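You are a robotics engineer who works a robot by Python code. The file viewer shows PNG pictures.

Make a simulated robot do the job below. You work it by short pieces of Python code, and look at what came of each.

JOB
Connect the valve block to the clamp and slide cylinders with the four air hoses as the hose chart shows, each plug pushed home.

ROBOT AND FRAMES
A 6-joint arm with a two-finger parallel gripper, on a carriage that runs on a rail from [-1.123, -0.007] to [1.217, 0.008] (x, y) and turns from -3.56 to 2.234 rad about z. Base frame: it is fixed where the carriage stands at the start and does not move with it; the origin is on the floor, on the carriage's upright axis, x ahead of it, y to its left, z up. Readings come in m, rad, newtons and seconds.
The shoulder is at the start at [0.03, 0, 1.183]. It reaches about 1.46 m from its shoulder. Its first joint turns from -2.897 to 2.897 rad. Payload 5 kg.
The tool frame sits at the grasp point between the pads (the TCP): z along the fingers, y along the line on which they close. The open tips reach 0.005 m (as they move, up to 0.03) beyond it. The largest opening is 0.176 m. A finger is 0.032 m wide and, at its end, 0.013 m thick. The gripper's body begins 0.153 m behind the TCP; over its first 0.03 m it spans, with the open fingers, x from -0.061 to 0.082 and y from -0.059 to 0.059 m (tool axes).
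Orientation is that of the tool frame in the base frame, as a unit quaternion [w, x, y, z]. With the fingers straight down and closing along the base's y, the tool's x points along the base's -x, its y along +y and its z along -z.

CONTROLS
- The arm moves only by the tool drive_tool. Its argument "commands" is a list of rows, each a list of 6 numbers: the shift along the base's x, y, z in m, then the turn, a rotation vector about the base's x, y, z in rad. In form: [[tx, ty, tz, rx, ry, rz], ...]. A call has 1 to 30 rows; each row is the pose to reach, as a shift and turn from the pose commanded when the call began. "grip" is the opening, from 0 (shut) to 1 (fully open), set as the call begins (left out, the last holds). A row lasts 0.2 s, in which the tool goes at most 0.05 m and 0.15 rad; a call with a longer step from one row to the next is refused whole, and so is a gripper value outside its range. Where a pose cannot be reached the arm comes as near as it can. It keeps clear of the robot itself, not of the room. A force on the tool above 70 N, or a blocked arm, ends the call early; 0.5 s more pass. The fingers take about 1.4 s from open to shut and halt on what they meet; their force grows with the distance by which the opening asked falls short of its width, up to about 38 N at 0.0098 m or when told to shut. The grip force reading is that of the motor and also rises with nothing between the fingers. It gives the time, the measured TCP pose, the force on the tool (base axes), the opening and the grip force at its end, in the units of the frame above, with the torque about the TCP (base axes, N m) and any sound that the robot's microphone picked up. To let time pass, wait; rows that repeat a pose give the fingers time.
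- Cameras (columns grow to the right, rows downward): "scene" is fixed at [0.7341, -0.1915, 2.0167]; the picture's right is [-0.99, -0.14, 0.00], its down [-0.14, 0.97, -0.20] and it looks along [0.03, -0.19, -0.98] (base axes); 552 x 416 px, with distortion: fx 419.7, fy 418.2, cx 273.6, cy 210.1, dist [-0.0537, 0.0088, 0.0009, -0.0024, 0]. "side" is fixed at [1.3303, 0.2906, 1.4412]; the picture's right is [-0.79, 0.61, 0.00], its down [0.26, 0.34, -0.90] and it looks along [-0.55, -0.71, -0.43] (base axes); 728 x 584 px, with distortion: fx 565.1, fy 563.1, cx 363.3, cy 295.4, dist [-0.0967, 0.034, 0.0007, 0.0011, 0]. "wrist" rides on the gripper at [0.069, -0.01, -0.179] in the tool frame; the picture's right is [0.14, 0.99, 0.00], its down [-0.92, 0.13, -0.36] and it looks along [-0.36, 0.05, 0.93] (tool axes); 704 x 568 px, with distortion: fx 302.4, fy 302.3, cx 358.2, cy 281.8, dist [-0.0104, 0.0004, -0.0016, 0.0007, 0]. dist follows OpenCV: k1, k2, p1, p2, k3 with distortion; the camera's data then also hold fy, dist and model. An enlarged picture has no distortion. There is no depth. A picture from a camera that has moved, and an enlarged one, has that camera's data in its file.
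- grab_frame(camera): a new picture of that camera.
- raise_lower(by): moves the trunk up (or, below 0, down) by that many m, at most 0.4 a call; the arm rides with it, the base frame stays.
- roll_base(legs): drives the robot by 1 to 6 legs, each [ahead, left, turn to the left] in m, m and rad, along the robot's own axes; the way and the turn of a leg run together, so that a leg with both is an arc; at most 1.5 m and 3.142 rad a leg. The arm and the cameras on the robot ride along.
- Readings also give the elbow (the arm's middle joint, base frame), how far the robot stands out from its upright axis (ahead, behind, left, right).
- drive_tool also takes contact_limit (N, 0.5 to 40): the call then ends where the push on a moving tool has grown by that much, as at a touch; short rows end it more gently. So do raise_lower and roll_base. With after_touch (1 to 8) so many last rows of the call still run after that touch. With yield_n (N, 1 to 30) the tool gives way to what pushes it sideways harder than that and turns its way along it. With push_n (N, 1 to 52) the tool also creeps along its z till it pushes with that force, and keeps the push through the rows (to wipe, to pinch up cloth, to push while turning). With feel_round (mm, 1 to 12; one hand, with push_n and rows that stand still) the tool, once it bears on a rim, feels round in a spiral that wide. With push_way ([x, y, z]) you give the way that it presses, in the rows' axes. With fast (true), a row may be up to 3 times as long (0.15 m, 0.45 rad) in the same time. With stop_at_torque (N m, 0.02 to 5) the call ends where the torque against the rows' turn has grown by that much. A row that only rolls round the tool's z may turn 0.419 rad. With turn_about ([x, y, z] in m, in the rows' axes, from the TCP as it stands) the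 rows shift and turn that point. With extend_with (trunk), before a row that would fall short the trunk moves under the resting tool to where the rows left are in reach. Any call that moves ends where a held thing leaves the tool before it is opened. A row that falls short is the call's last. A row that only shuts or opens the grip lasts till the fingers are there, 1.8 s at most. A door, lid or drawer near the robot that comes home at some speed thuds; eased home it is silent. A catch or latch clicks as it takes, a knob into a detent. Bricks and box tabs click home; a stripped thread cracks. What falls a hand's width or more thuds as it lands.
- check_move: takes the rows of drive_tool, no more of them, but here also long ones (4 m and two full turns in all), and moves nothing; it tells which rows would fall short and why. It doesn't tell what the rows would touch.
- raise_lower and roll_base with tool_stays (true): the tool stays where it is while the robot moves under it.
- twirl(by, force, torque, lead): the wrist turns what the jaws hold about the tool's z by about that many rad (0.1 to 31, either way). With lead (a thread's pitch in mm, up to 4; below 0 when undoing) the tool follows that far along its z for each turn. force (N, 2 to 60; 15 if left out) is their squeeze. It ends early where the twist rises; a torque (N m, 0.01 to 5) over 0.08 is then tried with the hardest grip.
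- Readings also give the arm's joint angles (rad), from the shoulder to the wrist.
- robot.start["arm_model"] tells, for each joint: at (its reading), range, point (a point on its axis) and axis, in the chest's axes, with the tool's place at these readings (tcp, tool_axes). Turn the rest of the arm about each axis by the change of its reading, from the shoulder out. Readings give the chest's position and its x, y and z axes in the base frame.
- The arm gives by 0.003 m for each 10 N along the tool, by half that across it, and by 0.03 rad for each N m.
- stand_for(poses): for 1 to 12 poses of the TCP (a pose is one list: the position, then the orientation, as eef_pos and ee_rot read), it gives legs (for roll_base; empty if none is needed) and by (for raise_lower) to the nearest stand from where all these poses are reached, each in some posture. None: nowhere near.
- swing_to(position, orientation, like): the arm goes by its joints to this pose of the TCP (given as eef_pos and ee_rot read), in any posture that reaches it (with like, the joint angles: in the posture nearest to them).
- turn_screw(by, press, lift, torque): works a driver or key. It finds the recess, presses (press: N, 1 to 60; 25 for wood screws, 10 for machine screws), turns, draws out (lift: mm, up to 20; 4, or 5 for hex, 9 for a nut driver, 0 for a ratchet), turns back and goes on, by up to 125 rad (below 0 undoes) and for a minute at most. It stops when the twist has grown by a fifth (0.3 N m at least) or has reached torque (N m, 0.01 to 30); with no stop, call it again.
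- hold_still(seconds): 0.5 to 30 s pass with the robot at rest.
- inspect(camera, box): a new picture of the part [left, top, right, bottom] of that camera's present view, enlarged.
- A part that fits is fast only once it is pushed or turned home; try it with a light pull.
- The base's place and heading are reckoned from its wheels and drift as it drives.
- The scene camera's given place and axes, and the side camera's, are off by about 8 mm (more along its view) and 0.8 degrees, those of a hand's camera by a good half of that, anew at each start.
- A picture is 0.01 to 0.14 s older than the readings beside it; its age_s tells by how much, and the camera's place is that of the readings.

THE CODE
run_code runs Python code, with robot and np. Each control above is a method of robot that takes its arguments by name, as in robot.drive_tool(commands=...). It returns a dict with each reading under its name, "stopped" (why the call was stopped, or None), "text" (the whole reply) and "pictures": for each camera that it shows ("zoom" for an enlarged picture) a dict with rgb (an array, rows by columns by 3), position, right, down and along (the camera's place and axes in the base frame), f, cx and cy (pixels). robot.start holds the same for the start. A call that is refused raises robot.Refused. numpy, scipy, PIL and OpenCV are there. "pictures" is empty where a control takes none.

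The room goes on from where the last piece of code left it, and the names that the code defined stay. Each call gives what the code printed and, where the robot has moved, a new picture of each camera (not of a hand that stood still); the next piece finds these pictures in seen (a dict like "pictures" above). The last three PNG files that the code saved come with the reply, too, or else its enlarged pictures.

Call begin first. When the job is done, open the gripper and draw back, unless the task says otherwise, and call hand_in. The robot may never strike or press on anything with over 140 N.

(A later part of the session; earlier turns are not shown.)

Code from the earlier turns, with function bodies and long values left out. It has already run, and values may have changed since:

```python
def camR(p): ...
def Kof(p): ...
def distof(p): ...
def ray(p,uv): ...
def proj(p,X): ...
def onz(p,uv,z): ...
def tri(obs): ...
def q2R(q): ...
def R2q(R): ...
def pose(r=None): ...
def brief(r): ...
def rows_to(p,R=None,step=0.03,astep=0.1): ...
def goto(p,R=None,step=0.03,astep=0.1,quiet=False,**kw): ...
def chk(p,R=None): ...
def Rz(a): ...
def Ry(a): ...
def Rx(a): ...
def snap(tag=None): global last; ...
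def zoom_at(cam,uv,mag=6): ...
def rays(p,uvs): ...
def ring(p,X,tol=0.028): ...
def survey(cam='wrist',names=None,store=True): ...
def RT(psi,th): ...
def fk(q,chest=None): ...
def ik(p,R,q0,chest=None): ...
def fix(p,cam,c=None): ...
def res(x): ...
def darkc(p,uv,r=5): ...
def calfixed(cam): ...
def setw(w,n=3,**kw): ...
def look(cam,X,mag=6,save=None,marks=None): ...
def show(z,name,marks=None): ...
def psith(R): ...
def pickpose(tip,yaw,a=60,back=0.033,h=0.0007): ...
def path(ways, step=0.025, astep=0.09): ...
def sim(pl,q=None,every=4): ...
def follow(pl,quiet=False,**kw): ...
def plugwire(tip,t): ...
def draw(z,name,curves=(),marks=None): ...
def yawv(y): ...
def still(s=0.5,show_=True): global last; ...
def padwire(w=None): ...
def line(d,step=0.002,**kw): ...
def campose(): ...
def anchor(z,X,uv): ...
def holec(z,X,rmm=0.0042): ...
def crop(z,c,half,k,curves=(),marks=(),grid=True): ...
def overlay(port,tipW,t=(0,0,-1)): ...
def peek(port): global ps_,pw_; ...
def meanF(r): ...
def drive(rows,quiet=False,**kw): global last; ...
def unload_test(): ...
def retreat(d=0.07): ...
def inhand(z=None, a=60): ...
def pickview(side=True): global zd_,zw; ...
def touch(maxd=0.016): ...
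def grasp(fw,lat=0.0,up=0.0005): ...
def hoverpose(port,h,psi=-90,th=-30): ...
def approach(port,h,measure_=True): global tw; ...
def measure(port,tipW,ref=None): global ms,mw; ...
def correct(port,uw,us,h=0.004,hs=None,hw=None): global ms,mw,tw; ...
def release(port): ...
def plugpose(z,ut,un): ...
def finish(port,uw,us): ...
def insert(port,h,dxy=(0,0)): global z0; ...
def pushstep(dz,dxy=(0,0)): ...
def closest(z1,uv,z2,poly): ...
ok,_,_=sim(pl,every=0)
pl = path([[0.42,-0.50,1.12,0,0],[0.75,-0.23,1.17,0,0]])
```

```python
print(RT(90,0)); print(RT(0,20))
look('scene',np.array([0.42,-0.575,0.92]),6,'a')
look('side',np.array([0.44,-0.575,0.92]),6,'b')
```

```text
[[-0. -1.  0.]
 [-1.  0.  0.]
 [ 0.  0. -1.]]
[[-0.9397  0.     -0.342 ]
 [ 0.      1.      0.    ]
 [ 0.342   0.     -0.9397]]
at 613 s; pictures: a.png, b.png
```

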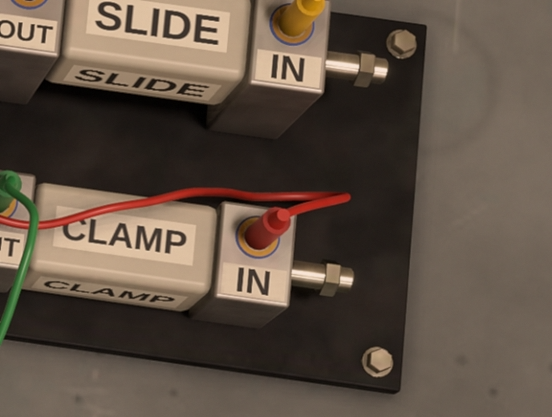

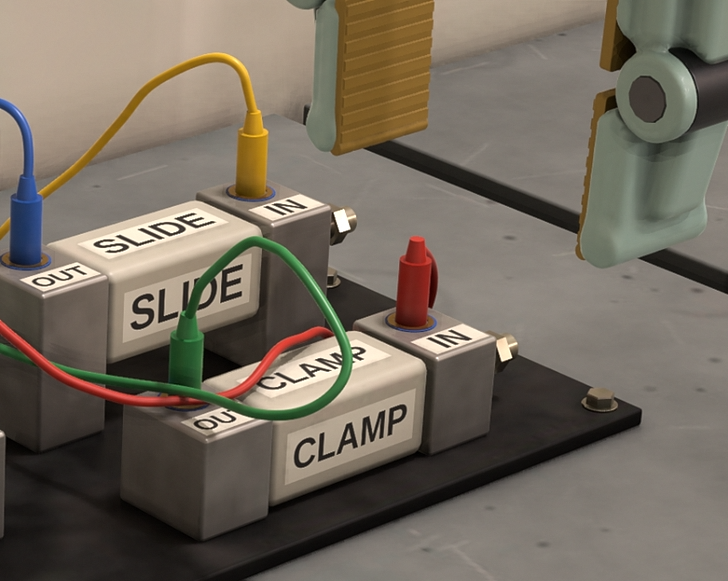

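```python
pl = path([[0.50,-0.36,1.12,-45,-15],[0.37,-0.45,1.02,-90,-30]])
print(sim(pl))
```

```text
0 [ 0.7287 -0.2418  1.1665] [ 0.3342  0.4638  0.      1.7534  0.0062  0.9069 -0.2688] 0.06 
   4 [ 0.6455 -0.2848  1.1496] [ 0.4378  0.3657  0.      1.9771  0.0181  0.6928 -0.1215] 0.05 
   8 [ 0.5624 -0.3277  1.1327] [ 0.546   0.2893  0.      2.1691 -0.0181  0.4881  0.0592] 0.05 
   12 [ 0.487 -0.369  1.11 ] [ 0.6426  0.2528  0.      2.328  -0.2225  0.2862  0.4263] 0.16 
   16 [ 0.435 -0.405  1.07 ] [ 0.677   0.2976  0.      2.4463 -1.3131  0.1912  1.777 ] 0.41 
   20 [ 0.383 -0.441  1.03 ] [ 0.6911  0.3903  0.      2.5164 -1.9033  0.371   2.6624] 0.13 
   21 [ 0.37 -0.45  1.02] [ 0.6934  0.4199  0.      2.5246 -1.9284  0.423   2.7658] 0.1 
ok True max step 0.41 end [ 0.6934  0.4199  0.      2.5246 -1.9284  0.423   2.7658]
(np.True_, np.float64(0.4110199245529884), array([ 0.6934,  0.4199,  0.    ,  2.5246, -1.9284,  0.423 ,  2.7658]))
at 613 s; pictures: none, as the robot has not moved
```

```python
pl = path([[0.45,-0.36,1.08,0,0],[0.37,-0.41,0.95,0,0]])
print(sim(pl))
r=follow(pl)
zA=look('wrist',np.array([0.41,-0.58,0.92]),5,'a')
zS=look('scene',np.array([0.42,-0.575,0.92]),6,'b')
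```

```text
0 [ 0.7281 -0.2402  1.1642] [ 0.3298  0.4733  0.      1.7415 -0.0014  0.9303 -0.3253] 0.05 
   4 [ 0.6425 -0.2771  1.1383] [ 0.4231  0.4119  0.      1.9202 -0.0013  0.8119 -0.4196] 0.04 
   8 [ 0.557  -0.3139  1.1124] [ 0.5356  0.3682  0.      2.0725 -0.001   0.7022 -0.5334] 0.04 
   12 [ 0.4714 -0.3508  1.0865] [ 0.6701  0.3434  0.      2.199  -0.0002  0.5995 -0.6696] 0.04 
   16 [ 0.4157 -0.3814  1.0243] [ 0.7785  0.4109  0.      2.2901  0.0002  0.4406 -0.7786] 0.04 
   20 [ 0.37 -0.41  0.95] [ 0.8772  0.5263  0.      2.3497  0.0003  0.2656 -0.8774] 0.04 
ok True max step 0.05 end [ 0.8772  0.5263  0.      2.3497  0.0003  0.2656 -0.8774]
(np.True_, np.float64(0.048466925498243274), array([ 0.8772,  0.5263,  0.    ,  2.3497,  0.0003,  0.2656, -0.8774]))
t 617.4 pos [0.3694, -0.4113, 0.9492] q [0.005, 0.0, 1.0, 0.005] F [0.5, 0.4, 0.4] M [-0.01, 0.03, 0.02] w 0.0798 gf 0.2 J [0.885, 0.529, 0.0, 2.347, 0.044, 0.267, -0.929] stop None
at 617 s; pictures: scene, wrist, side, a.png, b.png
```

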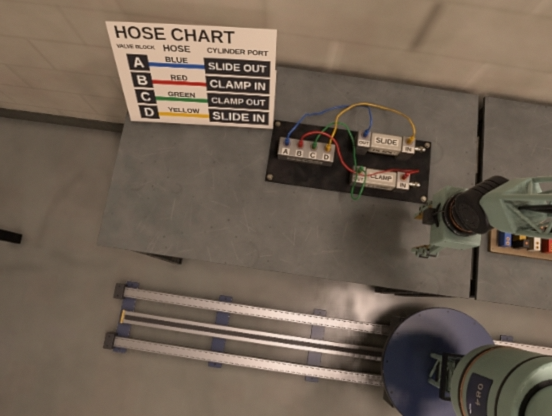

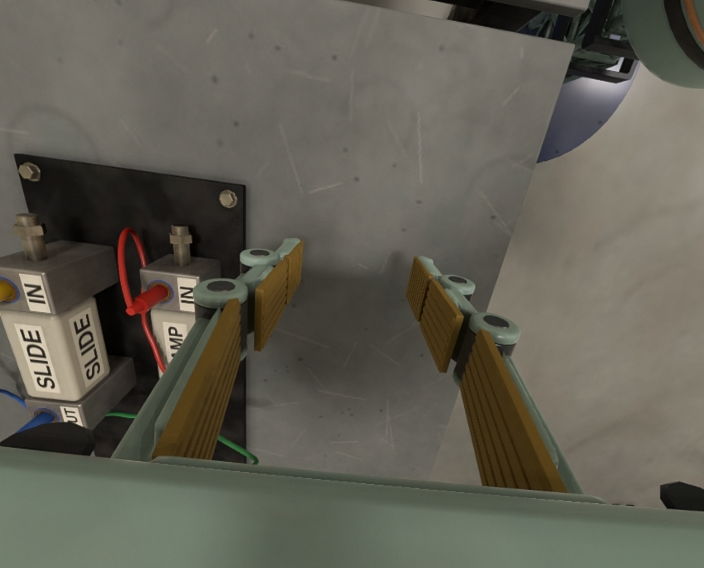

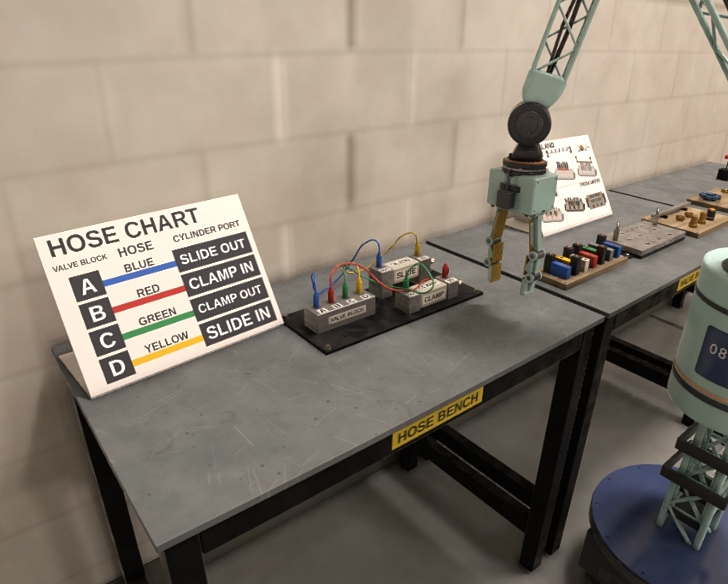

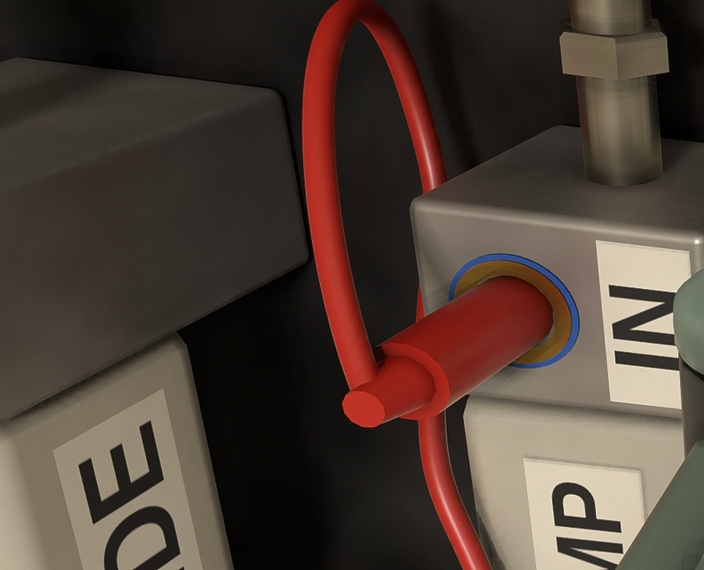

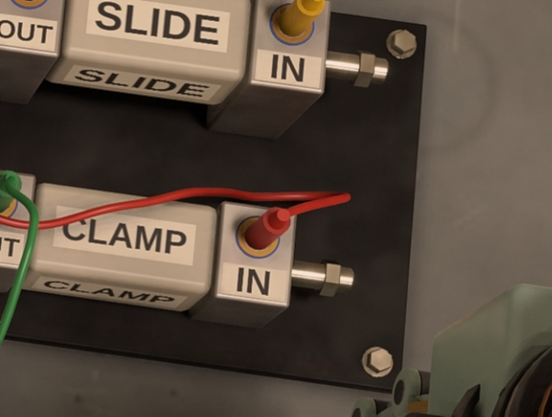

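```python
pl = path([[0.36,-0.45,1.06,0,0],[0.36,-0.62,1.07,0,0]])
print(sim(pl)[:2])
r=follow(pl)
zB=look('wrist',np.array([0.41,-0.58,0.92]),6,'a')
```

```text
0 [ 0.3675 -0.419   0.9714] [ 0.896   0.4924  0.      2.3322  0.0206  0.3121 -0.9155] 0.05 
   4 [ 0.36 -0.45  1.06] [ 0.9375  0.3735  0.      2.2323  0.0002  0.5358 -0.9376] 0.06 
   8 [ 0.36   -0.5471  1.0657] [ 1.0276  0.4512  0.      2.0564  0.0002  0.634  -1.0277] 0.05 
   11 [ 0.36 -0.62  1.07] [ 1.0813  0.5162  0.      1.9107  0.0001  0.7146 -1.0814] 0.05 
ok True max step 0.06 end [ 1.0813  0.5162  0.      1.9107  0.0001  0.7146 -1.0814]
(np.True_, np.float64(0.056401622941272433))
t 620.3 pos [0.3602, -0.6182, 1.0703] q [0.0, -0.002, 1.0, 0.0] F [-0.1, -0.4, -0.1] M [-0.04, 0.04, -0.02] w 0.0798 gf 0.0 J [1.08, 0.517, 0.0, 1.909, -0.002, 0.716, -1.084] stop None
at 620 s; pictures: scene, wrist, side, a.png
```

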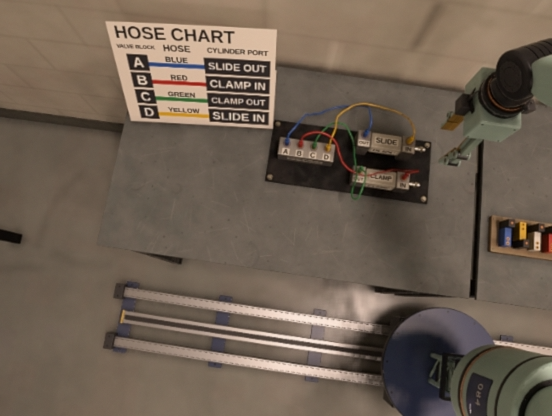

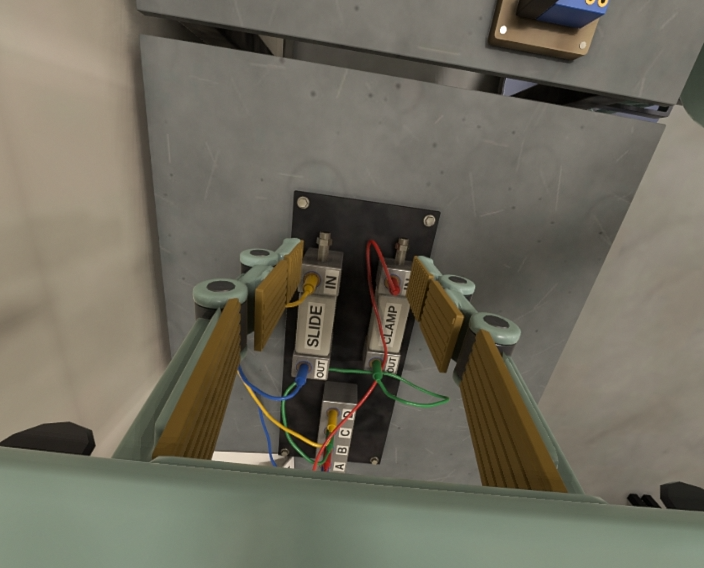

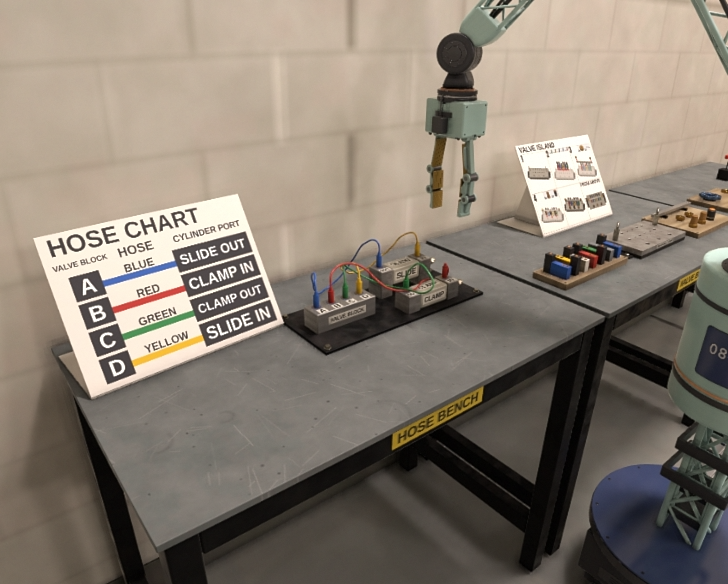

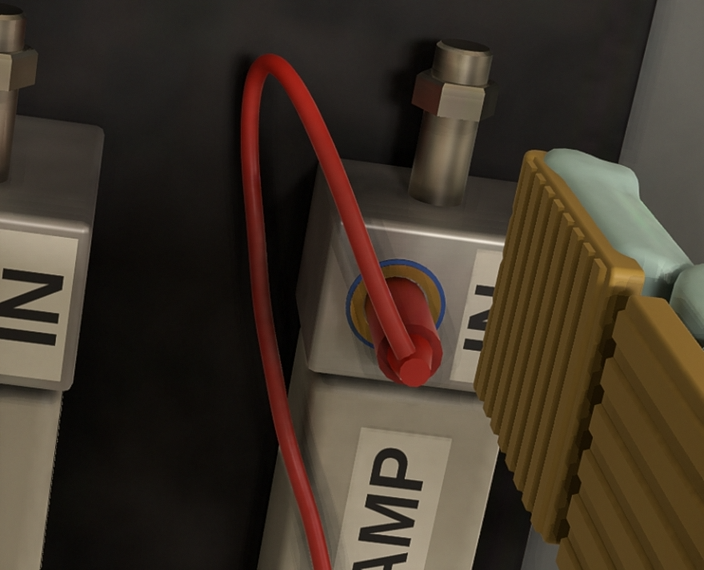

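```python
polyB_up=[(408,352),(385,300),(360,240),(335,175),(305,110),(285,75),(270,64)]
polyB_lo=[(270,64),(255,85),(250,130),(252,190),(260,260),(265,330),(280,410),(300,480),(322,565)]
print('tip',tri([(zA,(363,408)),(zB,(415,372))]))
for uv in [(360,385),(335,300),(322,220),(318,130),(325,50),(340,15)]:
    e,X=closest(zA,uv,zB,polyB_up); print(uv,round(e,4),X.round(4))
for uv in [(365,10),(385,35),(415,100),(435,190),(425,320),(432,440),(445,500),(475,565)]:
    e,X=closest(zA,uv,zB,polyB_lo); print(uv,round(e,4),X.round(4))
```

```text
tip (array([ 0.4203, -0.5676,  0.9383]), [0.0004, 0.0004])
(360, 385) 0.0006 [ 0.4176 -0.5692  0.936 ]
(335, 300) 0.0001 [ 0.408  -0.5755  0.9299]
(322, 220) 0.0 [ 0.399  -0.5813  0.9222]
(318, 130) 0.0001 [ 0.3889 -0.5878  0.9115]
(325, 50) 0.0001 [ 0.3804 -0.5945  0.8983]
(340, 15) 0.0 [ 0.3776 -0.5987  0.8883]
(365, 10) 0.0 [ 0.3787 -0.6     0.8805]
(385, 35) 0.0 [ 0.3849 -0.6017  0.8741]
(415, 100) 0.0 [ 0.3979 -0.6007  0.8702]
(435, 190) 0.0001 [ 0.4141 -0.5973  0.8732]
(425, 320) 0.0001 [ 0.4334 -0.5926  0.8872]
(432, 440) 0.0001 [ 0.451  -0.5864  0.8985]
(445, 500) 0.0001 [ 0.4599 -0.5821  0.9036]
(475, 565) 0.0002 [ 0.4718 -0.5769  0.9058]
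at 620 s; pictures: none, as the robot has not moved
```

```python
print('nut',tri([(zA,(614,52)),(zB,(455,95))]))
N0=np.array([0.4203,-0.5676,0.0])
def wp(ang,s,z,th,ref=None):
    # pose whose reference point (tool coords) sits at plan angle ang, radius s, height z about the plug
    R=RT(ang,th); u=np.array([np.cos(np.radians(ang)),np.sin(np.radians(ang)),0])
    X=N0+u*s+[0,0,z]
    ref=np.array([0,0,0.025]) if ref is None else ref
    return list(X-R@ref)+[ang,th]
G=wp(-146,0.052,0.888,20)
Rg=RT(-146,20); u=np.array([np.cos(np.radians(-146)),np.sin(np.radians(-146)),0])
E=N0+u*0.0417+[0,0,0.906]; refE=Rg.T@(E-np.array(G[:3])); print(np.round(G,4),refE.round(4))
pre=list(np.array(G[:3])-Rg[:,2]*0.065)+[-146,20]
hi=[0.34,-0.60,1.09,-146,10]
lift=[wp(-146,0.041,0.936,5,refE),wp(-140,0.037,0.958,-8,refE),wp(-100,0.036,0.963,-12,refE),wp(-55,0.036,0.965,-15,refE)]
print(np.round([pre]+lift,4))
print(sim(path([[0.35,-0.60,1.10,-70,0],hi,pre,G]+lift)))
```

```text
nut (array([ 0.3804, -0.5595,  0.879 ]), [0.0005, 0.0005])
[   0.3701   -0.6015    0.9115 -146.       20.    ] [ 0.0158 -0.      0.0116]
[[   0.3517   -0.6139    0.9726 -146.       20.    ]
 [   0.3724   -0.5999    0.9462 -146.        5.    ]
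 [   0.3812   -0.6004    0.9717 -140.       -8.    ]
 [   0.4118   -0.6159    0.9776 -100.      -12.    ]
 [   0.448    -0.6072    0.9803  -55.      -15.    ]]
   0 [ 0.3595 -0.6169  1.0724] [ 1.0801  0.5101  0.      1.916   0.0001  0.7155 -0.9966] 0.09 
   4 [ 0.3566 -0.6117  1.0809] [ 1.0803  0.4942  0.      1.9235  0.0001  0.724  -0.6466] 0.09 
   8 [ 0.3536 -0.6065  1.0894] [ 1.0805  0.4783  0.      1.9306  0.0001  0.7327 -0.2966] 0.09 
   12 [ 0.3507 -0.6013  1.0979] [1.0807 0.4624 0.     1.9374 0.0001 0.7418 0.0534] 0.09 
   16 [ 0.348 -0.6    1.098] [1.0899 0.4722 0.     1.9187 0.0193 0.783  0.3832] 0.08 
   20 [ 0.3453 -0.6     1.0953] [1.1134 0.4853 0.     1.9031 0.0745 0.8155 0.6746] 0.07 
   24 [ 0.3427 -0.6     1.0927] [1.1448 0.4884 0.     1.909  0.153  0.814  0.9406] 0.06 
   28 [ 0.34 -0.6   1.09] [1.1778 0.4796 0.     1.9408 0.2467 0.7716 1.1888] 0.06 
   32 [ 0.3493 -0.6111  0.9961] [1.2341 0.6271 0.     1.9482 0.4784 0.7068 0.9259] 0.07 
   36 [ 0.3701 -0.6015  0.9115] [1.217  0.7432 0.     1.9709 0.6222 0.6068 0.7841] 0.03 
   40 [ 0.3753 -0.6001  0.9547] [1.054  0.6446 0.     1.9944 0.0241 0.5041 1.4382] 0.16 
   44 [ 0.3888 -0.6043  0.9732] [ 0.9631  0.6208  0.      2.0017 -0.3206  0.4993  1.5864] 0.06 
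   48 [ 0.4041 -0.6121  0.9762] [ 0.9487  0.6125  0.      2.0193 -0.3881  0.4291  1.3185] 0.07 
   52 [ 0.4198 -0.614   0.9782] [ 0.9461  0.6008  0.      2.0485 -0.3985  0.3366  0.9913] 0.09 
   56 [ 0.4359 -0.6101  0.9794] [ 0.9545  0.591   0.      2.0759 -0.2642  0.247   0.5163] 0.14 
   59 [ 0.448  -0.6072  0.9803] [ 0.9687  0.5884  0.      2.0847  0.0113  0.2067 -0.0195] 0.2 
ok True max step 0.2 end [ 0.9687  0.5884  0.      2.0847  0.0113  0.2067 -0.0195]
(np.True_, np.float64(0.19746060731635734), array([ 0.9687,  0.5884,  0.    ,  2.0847,  0.0113,  0.2067, -0.0195]))
at 620 s; pictures: none, as the robot has not moved
```

```python
r=follow(path([[0.35,-0.60,1.10,-70,0],hi]),grip=0.018/0.176)
r=follow(path([pre],step=0.015))
still()
Xs=[np.array(x) for x in [(0.399,-0.5813,0.9222),(0.3889,-0.5878,0.9115),(0.3804,-0.5945,0.8983),(0.3776,-0.5987,0.8883)]]
z1=look('wrist',Xs[1],4,'a'); z2=look('side',np.array([0.39,-0.59,0.93]),6,'b')
p,R=pose()
for X in Xs: print((R.T@(X-p)).round(4))
```

```text
t 626.5 pos [0.3392, -0.6019, 1.0893] q [-0.028, 0.952, 0.291, 0.084] F [0.3, -0.5, -0.2] M [0.03, -0.03, 0.0] w 0.0176 gf 0.0 J [1.18, 0.483, 0.0, 1.934, 0.248, 0.78, 1.19] stop None
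t 628.6 pos [0.353, -0.6116, 0.9737] q [-0.052, 0.941, 0.291, 0.165] F [-0.6, -0.2, -0.1] M [0.07, -0.05, 0.0] w 0.0176 gf 0.0 J [1.244, 0.665, 0.0, 1.943, 0.532, 0.705, 0.859] stop None
t 629.1 pos [0.353, -0.6115, 0.9739] q [-0.052, 0.941, 0.291, 0.165] F [-0.1, 1.1, -0.8] M [0.0, 0.02, -0.01] w 0.0176 gf 0.0 J [1.244, 0.665, 0.0, 1.943, 0.532, 0.705, 0.859] stop None
   meanF [-0.22, 0.12, 0.44]
[0.0341 0.0012 0.0674]
[0.0192 0.0008 0.0733]
[0.0045 0.0016 0.082 ]
[-0.0033  0.0035  0.0899]
at 629 s; pictures: scene, wrist, side, a.png, b.png
```

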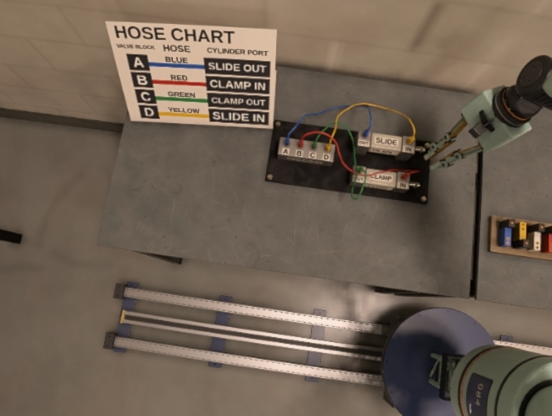

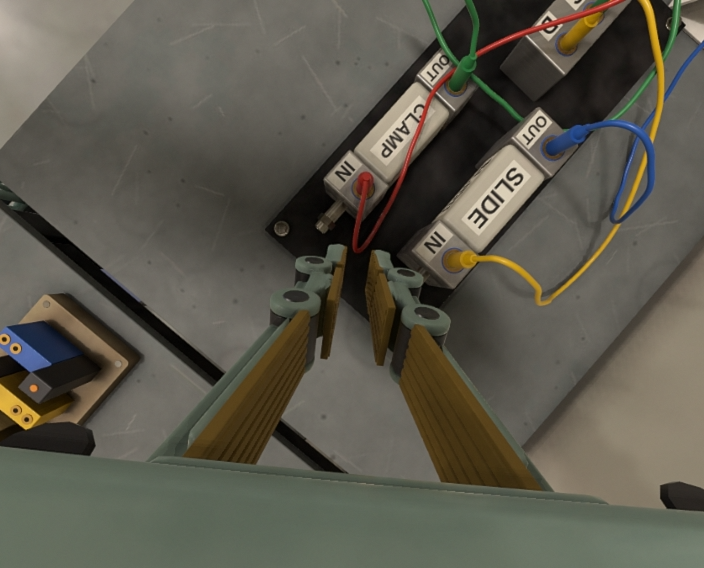

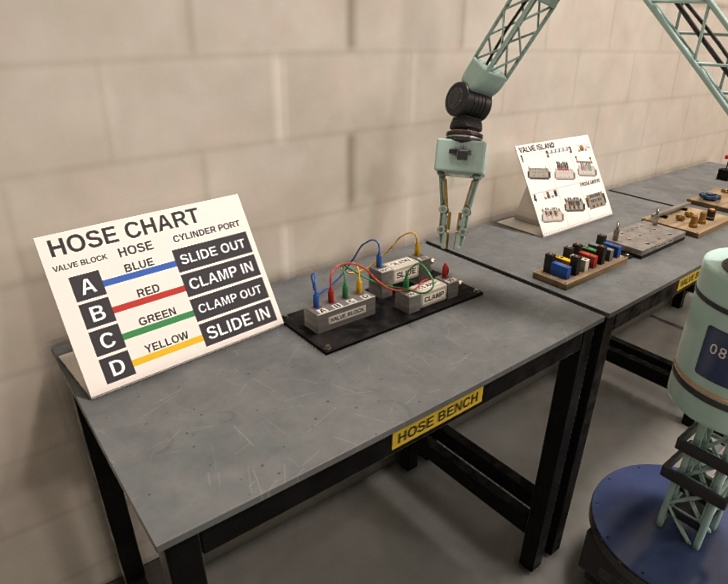

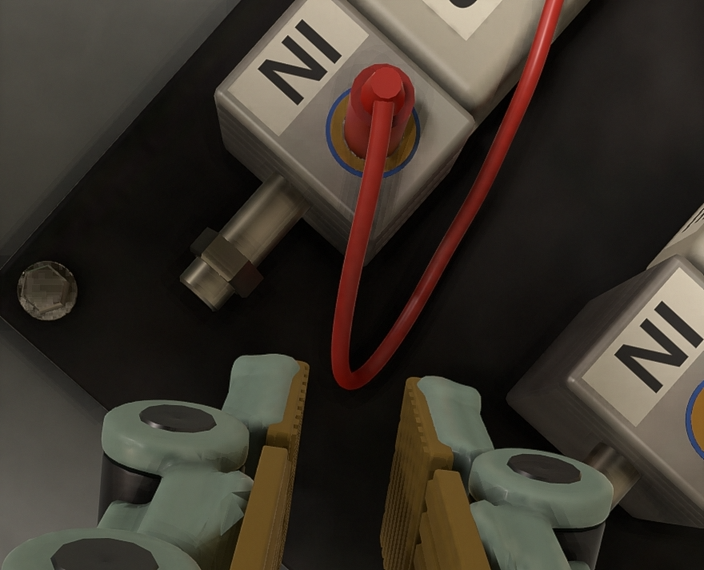

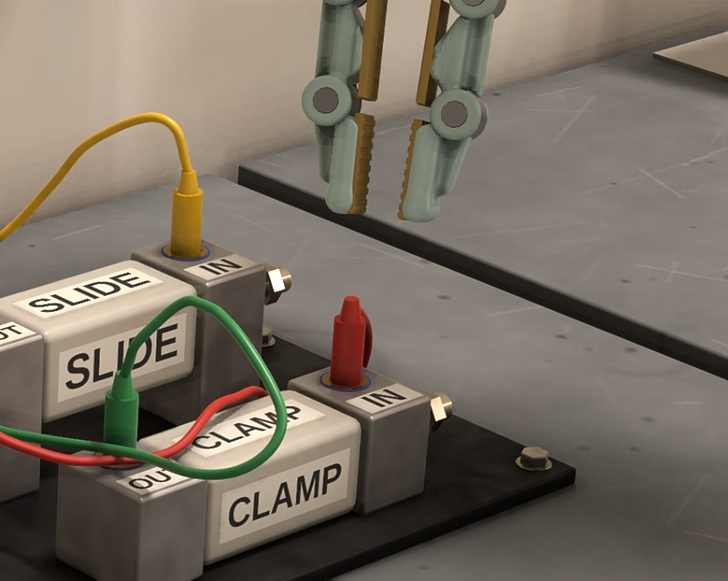

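```python
p,R=pose()
d=np.array(G[:3])-p
r=line(d,0.004,contact_limit=3)
still()
z1=look('wrist',Xs[1],4,'a'); z2=look('side',np.array([0.39,-0.59,0.92]),6,'b')
```

```text
t 633.0 pos [0.3721, -0.6032, 0.91] q [-0.052, 0.941, 0.291, 0.165] F [0.8, 0.0, -0.2] M [0.07, 0.01, -0.01] w 0.0176 gf 0.0 J [1.216, 0.747, 0.0, 1.963, 0.614, 0.613, 0.787] stop None
t 633.5 pos [0.3718, -0.6034, 0.9104] q [-0.052, 0.941, 0.291, 0.165] F [-0.3, 0.0, -0.1] M [0.02, -0.01, 0.03] w 0.0176 gf 0.1 J [1.216, 0.745, 0.0, 1.963, 0.616, 0.611, 0.787] stop None
   meanF [0.18, -0.23, -0.02]
at 633 s; pictures: scene, wrist, side, a.png, b.png
```

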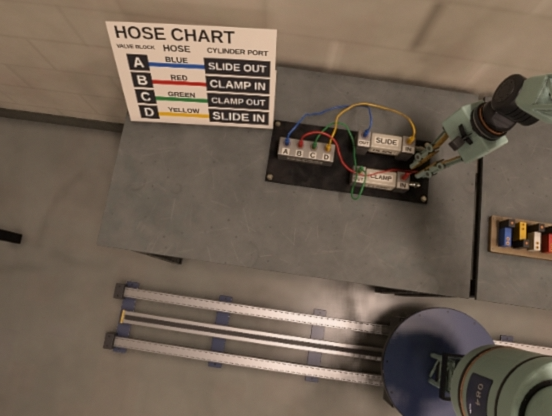

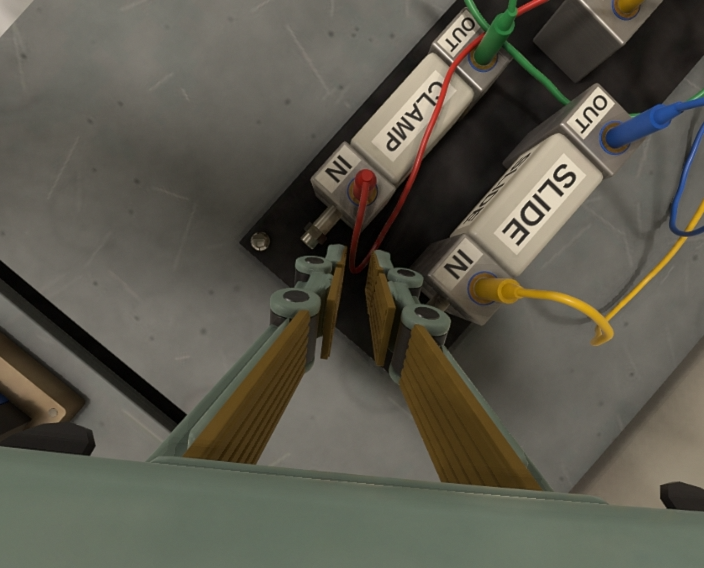

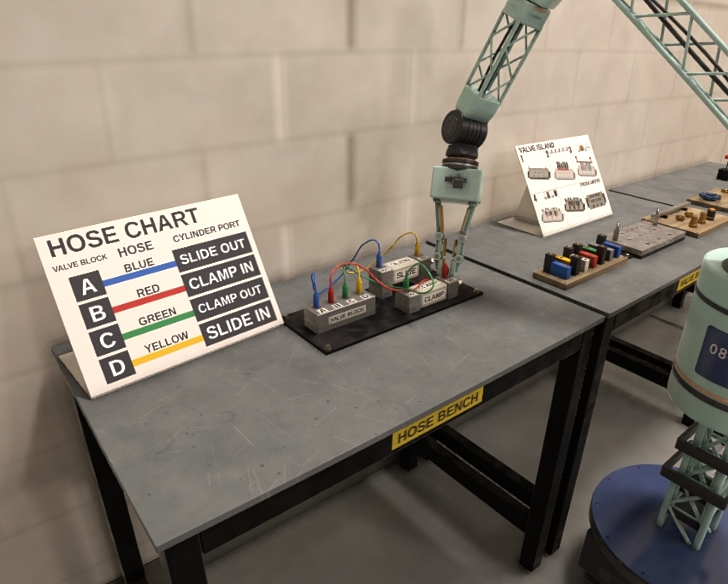

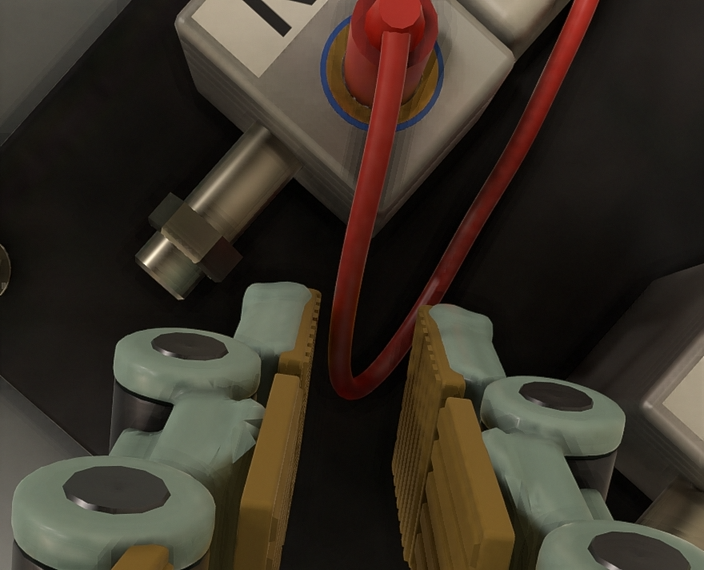

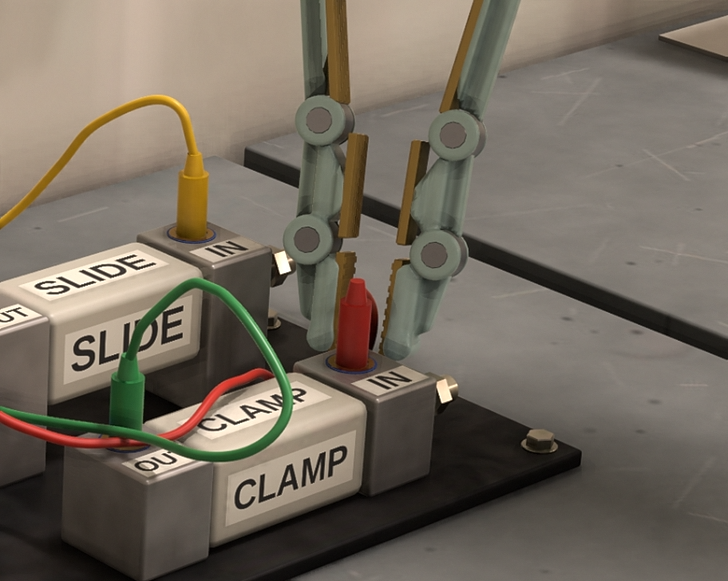

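```python
r=setw(0.001,n=4)
still()
r=follow(path(lift[:2],step=0.005,astep=0.04),contact_limit=3)
still()
z1=look('wrist',np.array([0.40,-0.58,0.95]),3,'a'); z2=look('side',np.array([0.42,-0.58,0.93]),6,'b')
```

```text
t 634.8 pos [0.3718, -0.6034, 0.9104] q [-0.052, 0.941, 0.291, 0.165] F [0.4, 0.1, 0.7] M [0.0, -0.03, -0.02] w 0.0021 gf 37.6 J [1.216, 0.745, 0.0, 1.963, 0.616, 0.613, 0.787] stop None
t 635.3 pos [0.3718, -0.6034, 0.9104] q [-0.052, 0.941, 0.291, 0.165] F [0.4, -0.7, 0.1] M [0.02, 0.0, 0.01] w 0.0021 gf 37.2 J [1.216, 0.745, 0.0, 1.963, 0.616, 0.613, 0.787] stop None
   meanF [-0.17, -0.09, -0.07]
t 638.8 pos [0.3812, -0.6003, 0.9724] q [0.023, 0.939, 0.338, -0.065] F [-0.5, 0.2, 0.1] M [0.01, 0.05, 0.0] w 0.0021 gf 37.4 J [0.977, 0.621, 0.0, 1.997, -0.276, 0.525, 1.71] stop None
t 639.3 pos [0.3811, -0.6, 0.9722] q [0.024, 0.938, 0.34, -0.063] F [0.8, 0.3, -0.4] M [-0.01, -0.03, -0.04] w 0.0021 gf 37.3 J [0.977, 0.621, 0.0, 1.997, -0.274, 0.524, 1.709] stop None
   meanF [0.37, 0.07, -0.3]
at 639 s; pictures: scene, wrist, side, a.png, b.png
```

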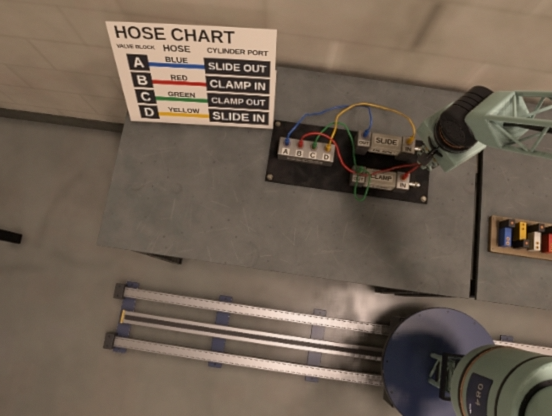

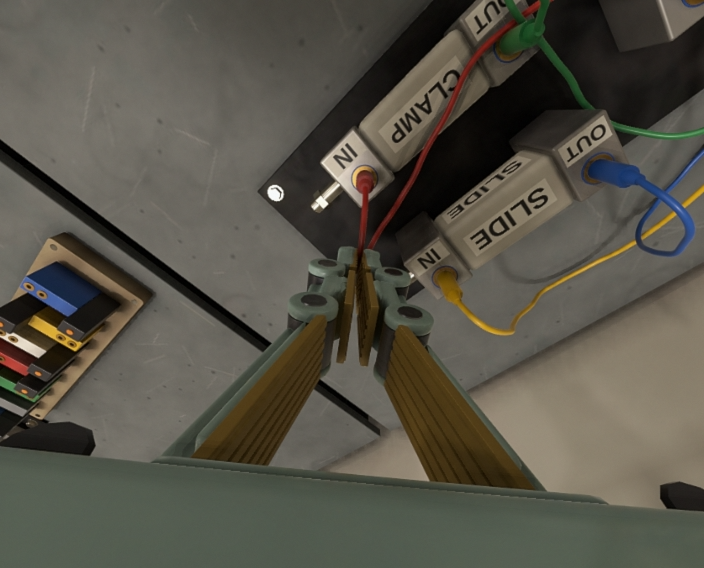

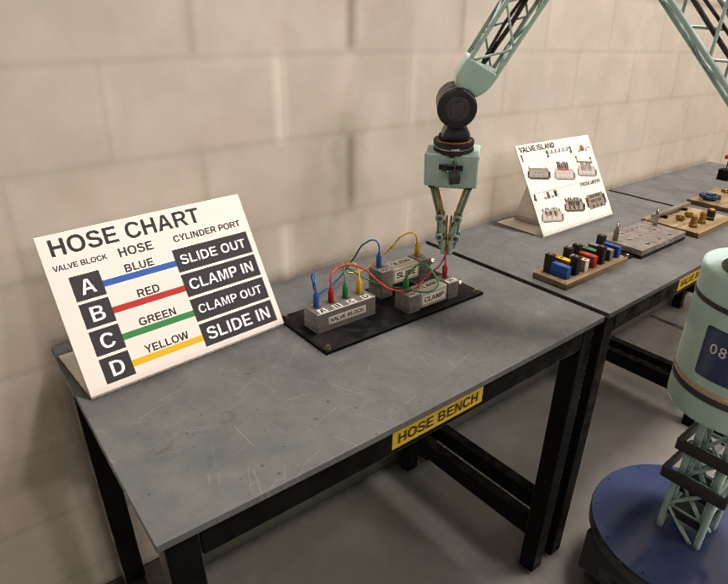

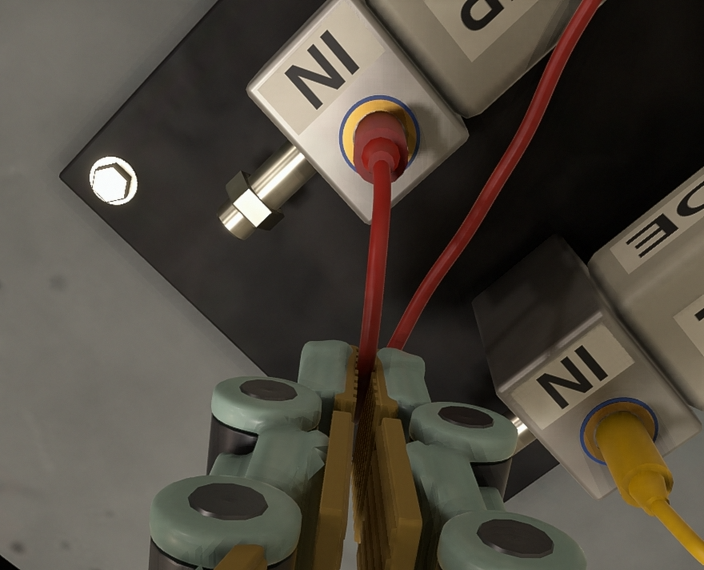

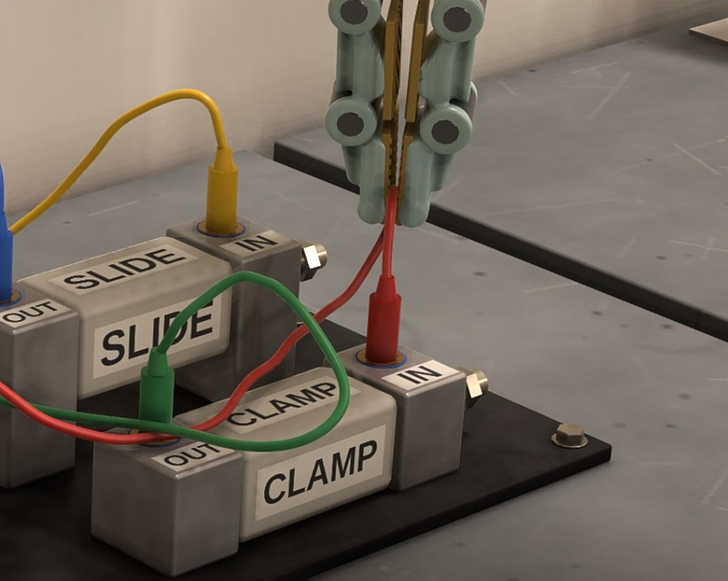

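```python
w2=[wp(-100,0.032,0.967,-10,refE),wp(-50,0.029,0.970,-8,refE)]
pl=path(w2,step=0.005,astep=0.06); print(sim(pl)[:2])
r=follow(pl,contact_limit=3)
still()
z1=look('wrist',np.array([0.43,-0.58,0.95]),3,'a'); z2=look('side',np.array([0.45,-0.58,0.93]),6,'b')
```

```text
0 [ 0.3837 -0.601   0.9729] [ 0.9733  0.6211  0.      1.9985 -0.2787  0.5171  1.6566] 0.05 
   4 [ 0.3941 -0.6052  0.9759] [ 0.9625  0.6157  0.      2.0036 -0.305   0.4852  1.4592] 0.05 
   8 [ 0.4046 -0.6094  0.9789] [ 0.9564  0.6095  0.      2.0105 -0.3167  0.4467  1.2451] 0.06 
   12 [ 0.4148 -0.6117  0.9813] [ 0.9561  0.6036  0.      2.0179 -0.293   0.4069  0.994 ] 0.07 
   16 [ 0.4243 -0.6085  0.982 ] [ 0.9601  0.6002  0.      2.0221 -0.2071  0.3831  0.6814] 0.08 
   20 [ 0.4337 -0.6053  0.9827] [ 0.9643  0.5997  0.      2.0189 -0.106   0.3763  0.3532] 0.08 
   24 [ 0.4432 -0.6022  0.9834] [ 0.9675  0.6022  0.      2.0087 -0.008   0.3865  0.0288] 0.08 
   26 [ 0.448  -0.6006  0.9837] [ 0.9684  0.6044  0.      2.0013  0.0346  0.3971 -0.1267] 0.08 
ok True max step 0.08 end [ 0.9684  0.6044  0.      2.0013  0.0346  0.3971 -0.1267]
(np.True_, np.float64(0.08246887103004891))
t 645.1 pos [0.4451, -0.6, 0.9843] q [0.065, 0.423, 0.903, -0.03] F [0.0, -0.8, 0.1] M [-0.01, -0.01, 0.01] w 0.0021 gf 37.5 J [0.97, 0.602, 0.0, 2.007, 0.035, 0.391, -0.126] stop None
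t 645.7 pos [0.4451, -0.6001, 0.9844] q [0.065, 0.424, 0.903, -0.031] F [-1.5, -0.2, -0.2] M [0.0, -0.01, -0.03] w 0.0021 gf 37.5 J [0.972, 0.602, 0.0, 2.007, 0.037, 0.391, -0.127] stop None
   meanF [-0.59, 0.22, -0.57]
at 646 s; pictures: scene, wrist, side, a.png, b.png
```

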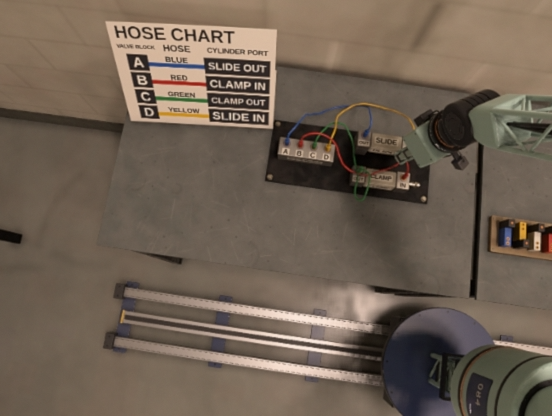

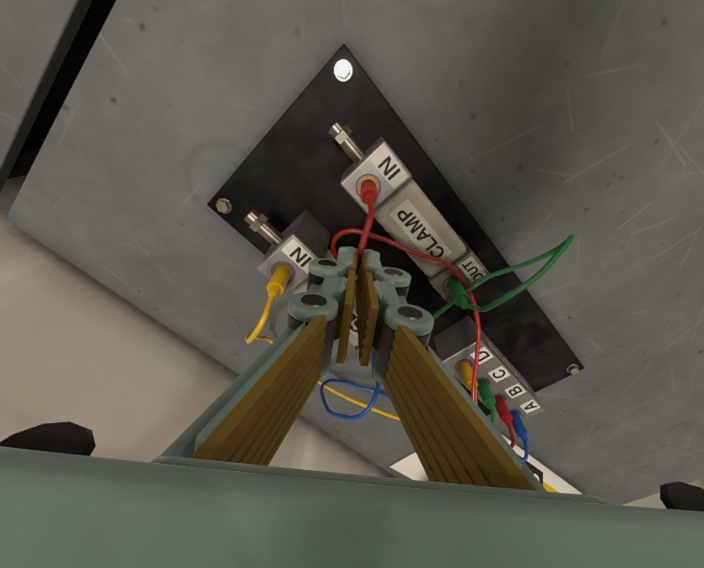

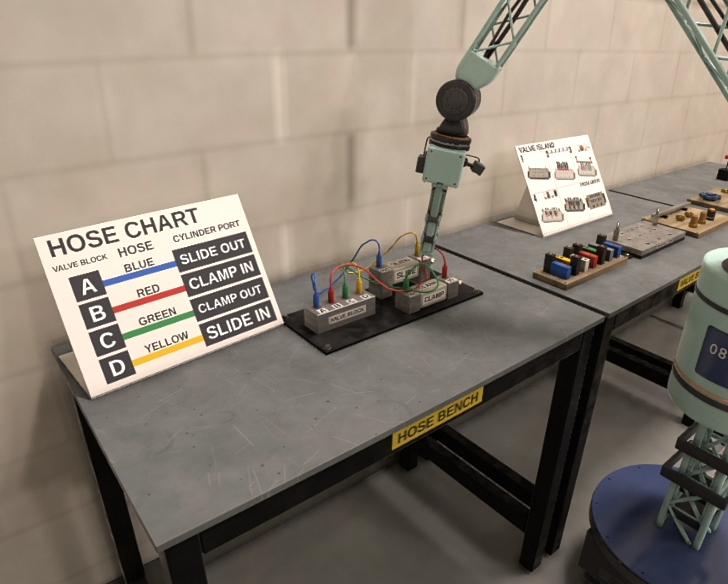

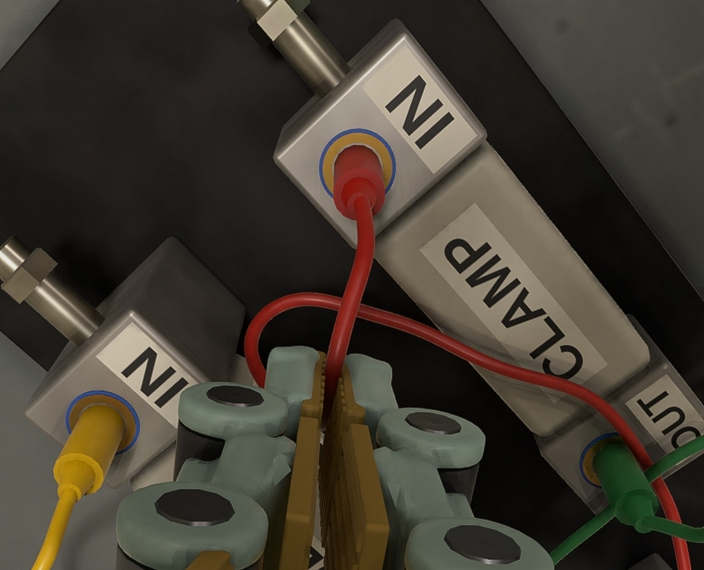

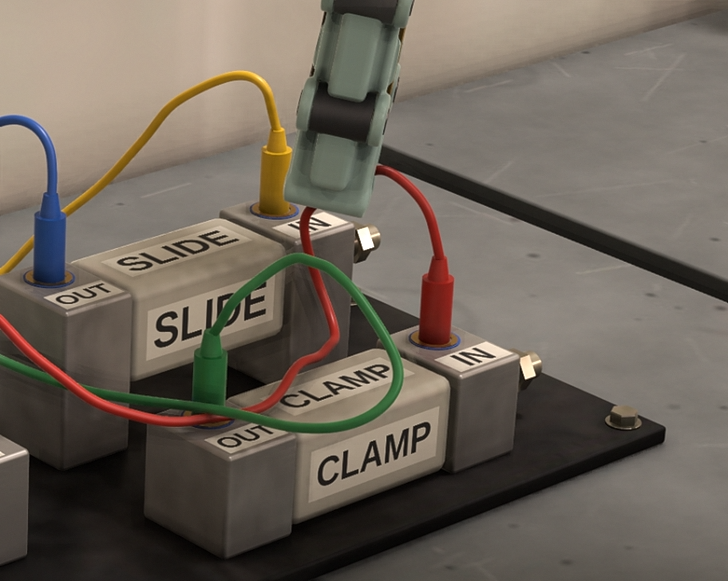

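```python
robot.hold_still(seconds=3)
r=setw(0.02,n=4)
still()
p,R=pose()
r=line(-R[:,2]*0.07,0.005,contact_limit=3)
robot.hold_still(seconds=2)
z1=look('wrist',np.array([0.43,-0.58,0.94]),3,'a'); z2=look('side',np.array([0.45,-0.58,0.93]),6,'b')
```

```text
t 649.8 pos [0.4451, -0.6001, 0.9845] q [0.065, 0.424, 0.903, -0.031] F [-1.0, -0.5, -0.1] M [0.01, 0.02, 0.0] w 0.0199 gf 0.2 J [0.97, 0.602, 0.0, 2.007, 0.037, 0.391, -0.126] stop None
t 650.3 pos [0.4451, -0.6001, 0.9844] q [0.065, 0.424, 0.903, -0.031] F [0.2, 0.4, 0.2] M [0.02, 0.01, 0.01] w 0.0199 gf 0.0 J [0.97, 0.602, 0.0, 2.007, 0.035, 0.391, -0.126] stop None
   meanF [-0.02, -0.05, 0.12]
t 653.6 pos [0.4393, -0.5915, 1.0533] q [0.066, 0.424, 0.903, -0.032] F [-1.1, 0.4, 0.2] M [0.01, -0.04, 0.02] w 0.0199 gf 0.1 J [0.972, 0.506, 0.0, 1.993, 0.03, 0.501, -0.119] stop None
at 656 s; pictures: scene, wrist, side, a.png, b.png
```

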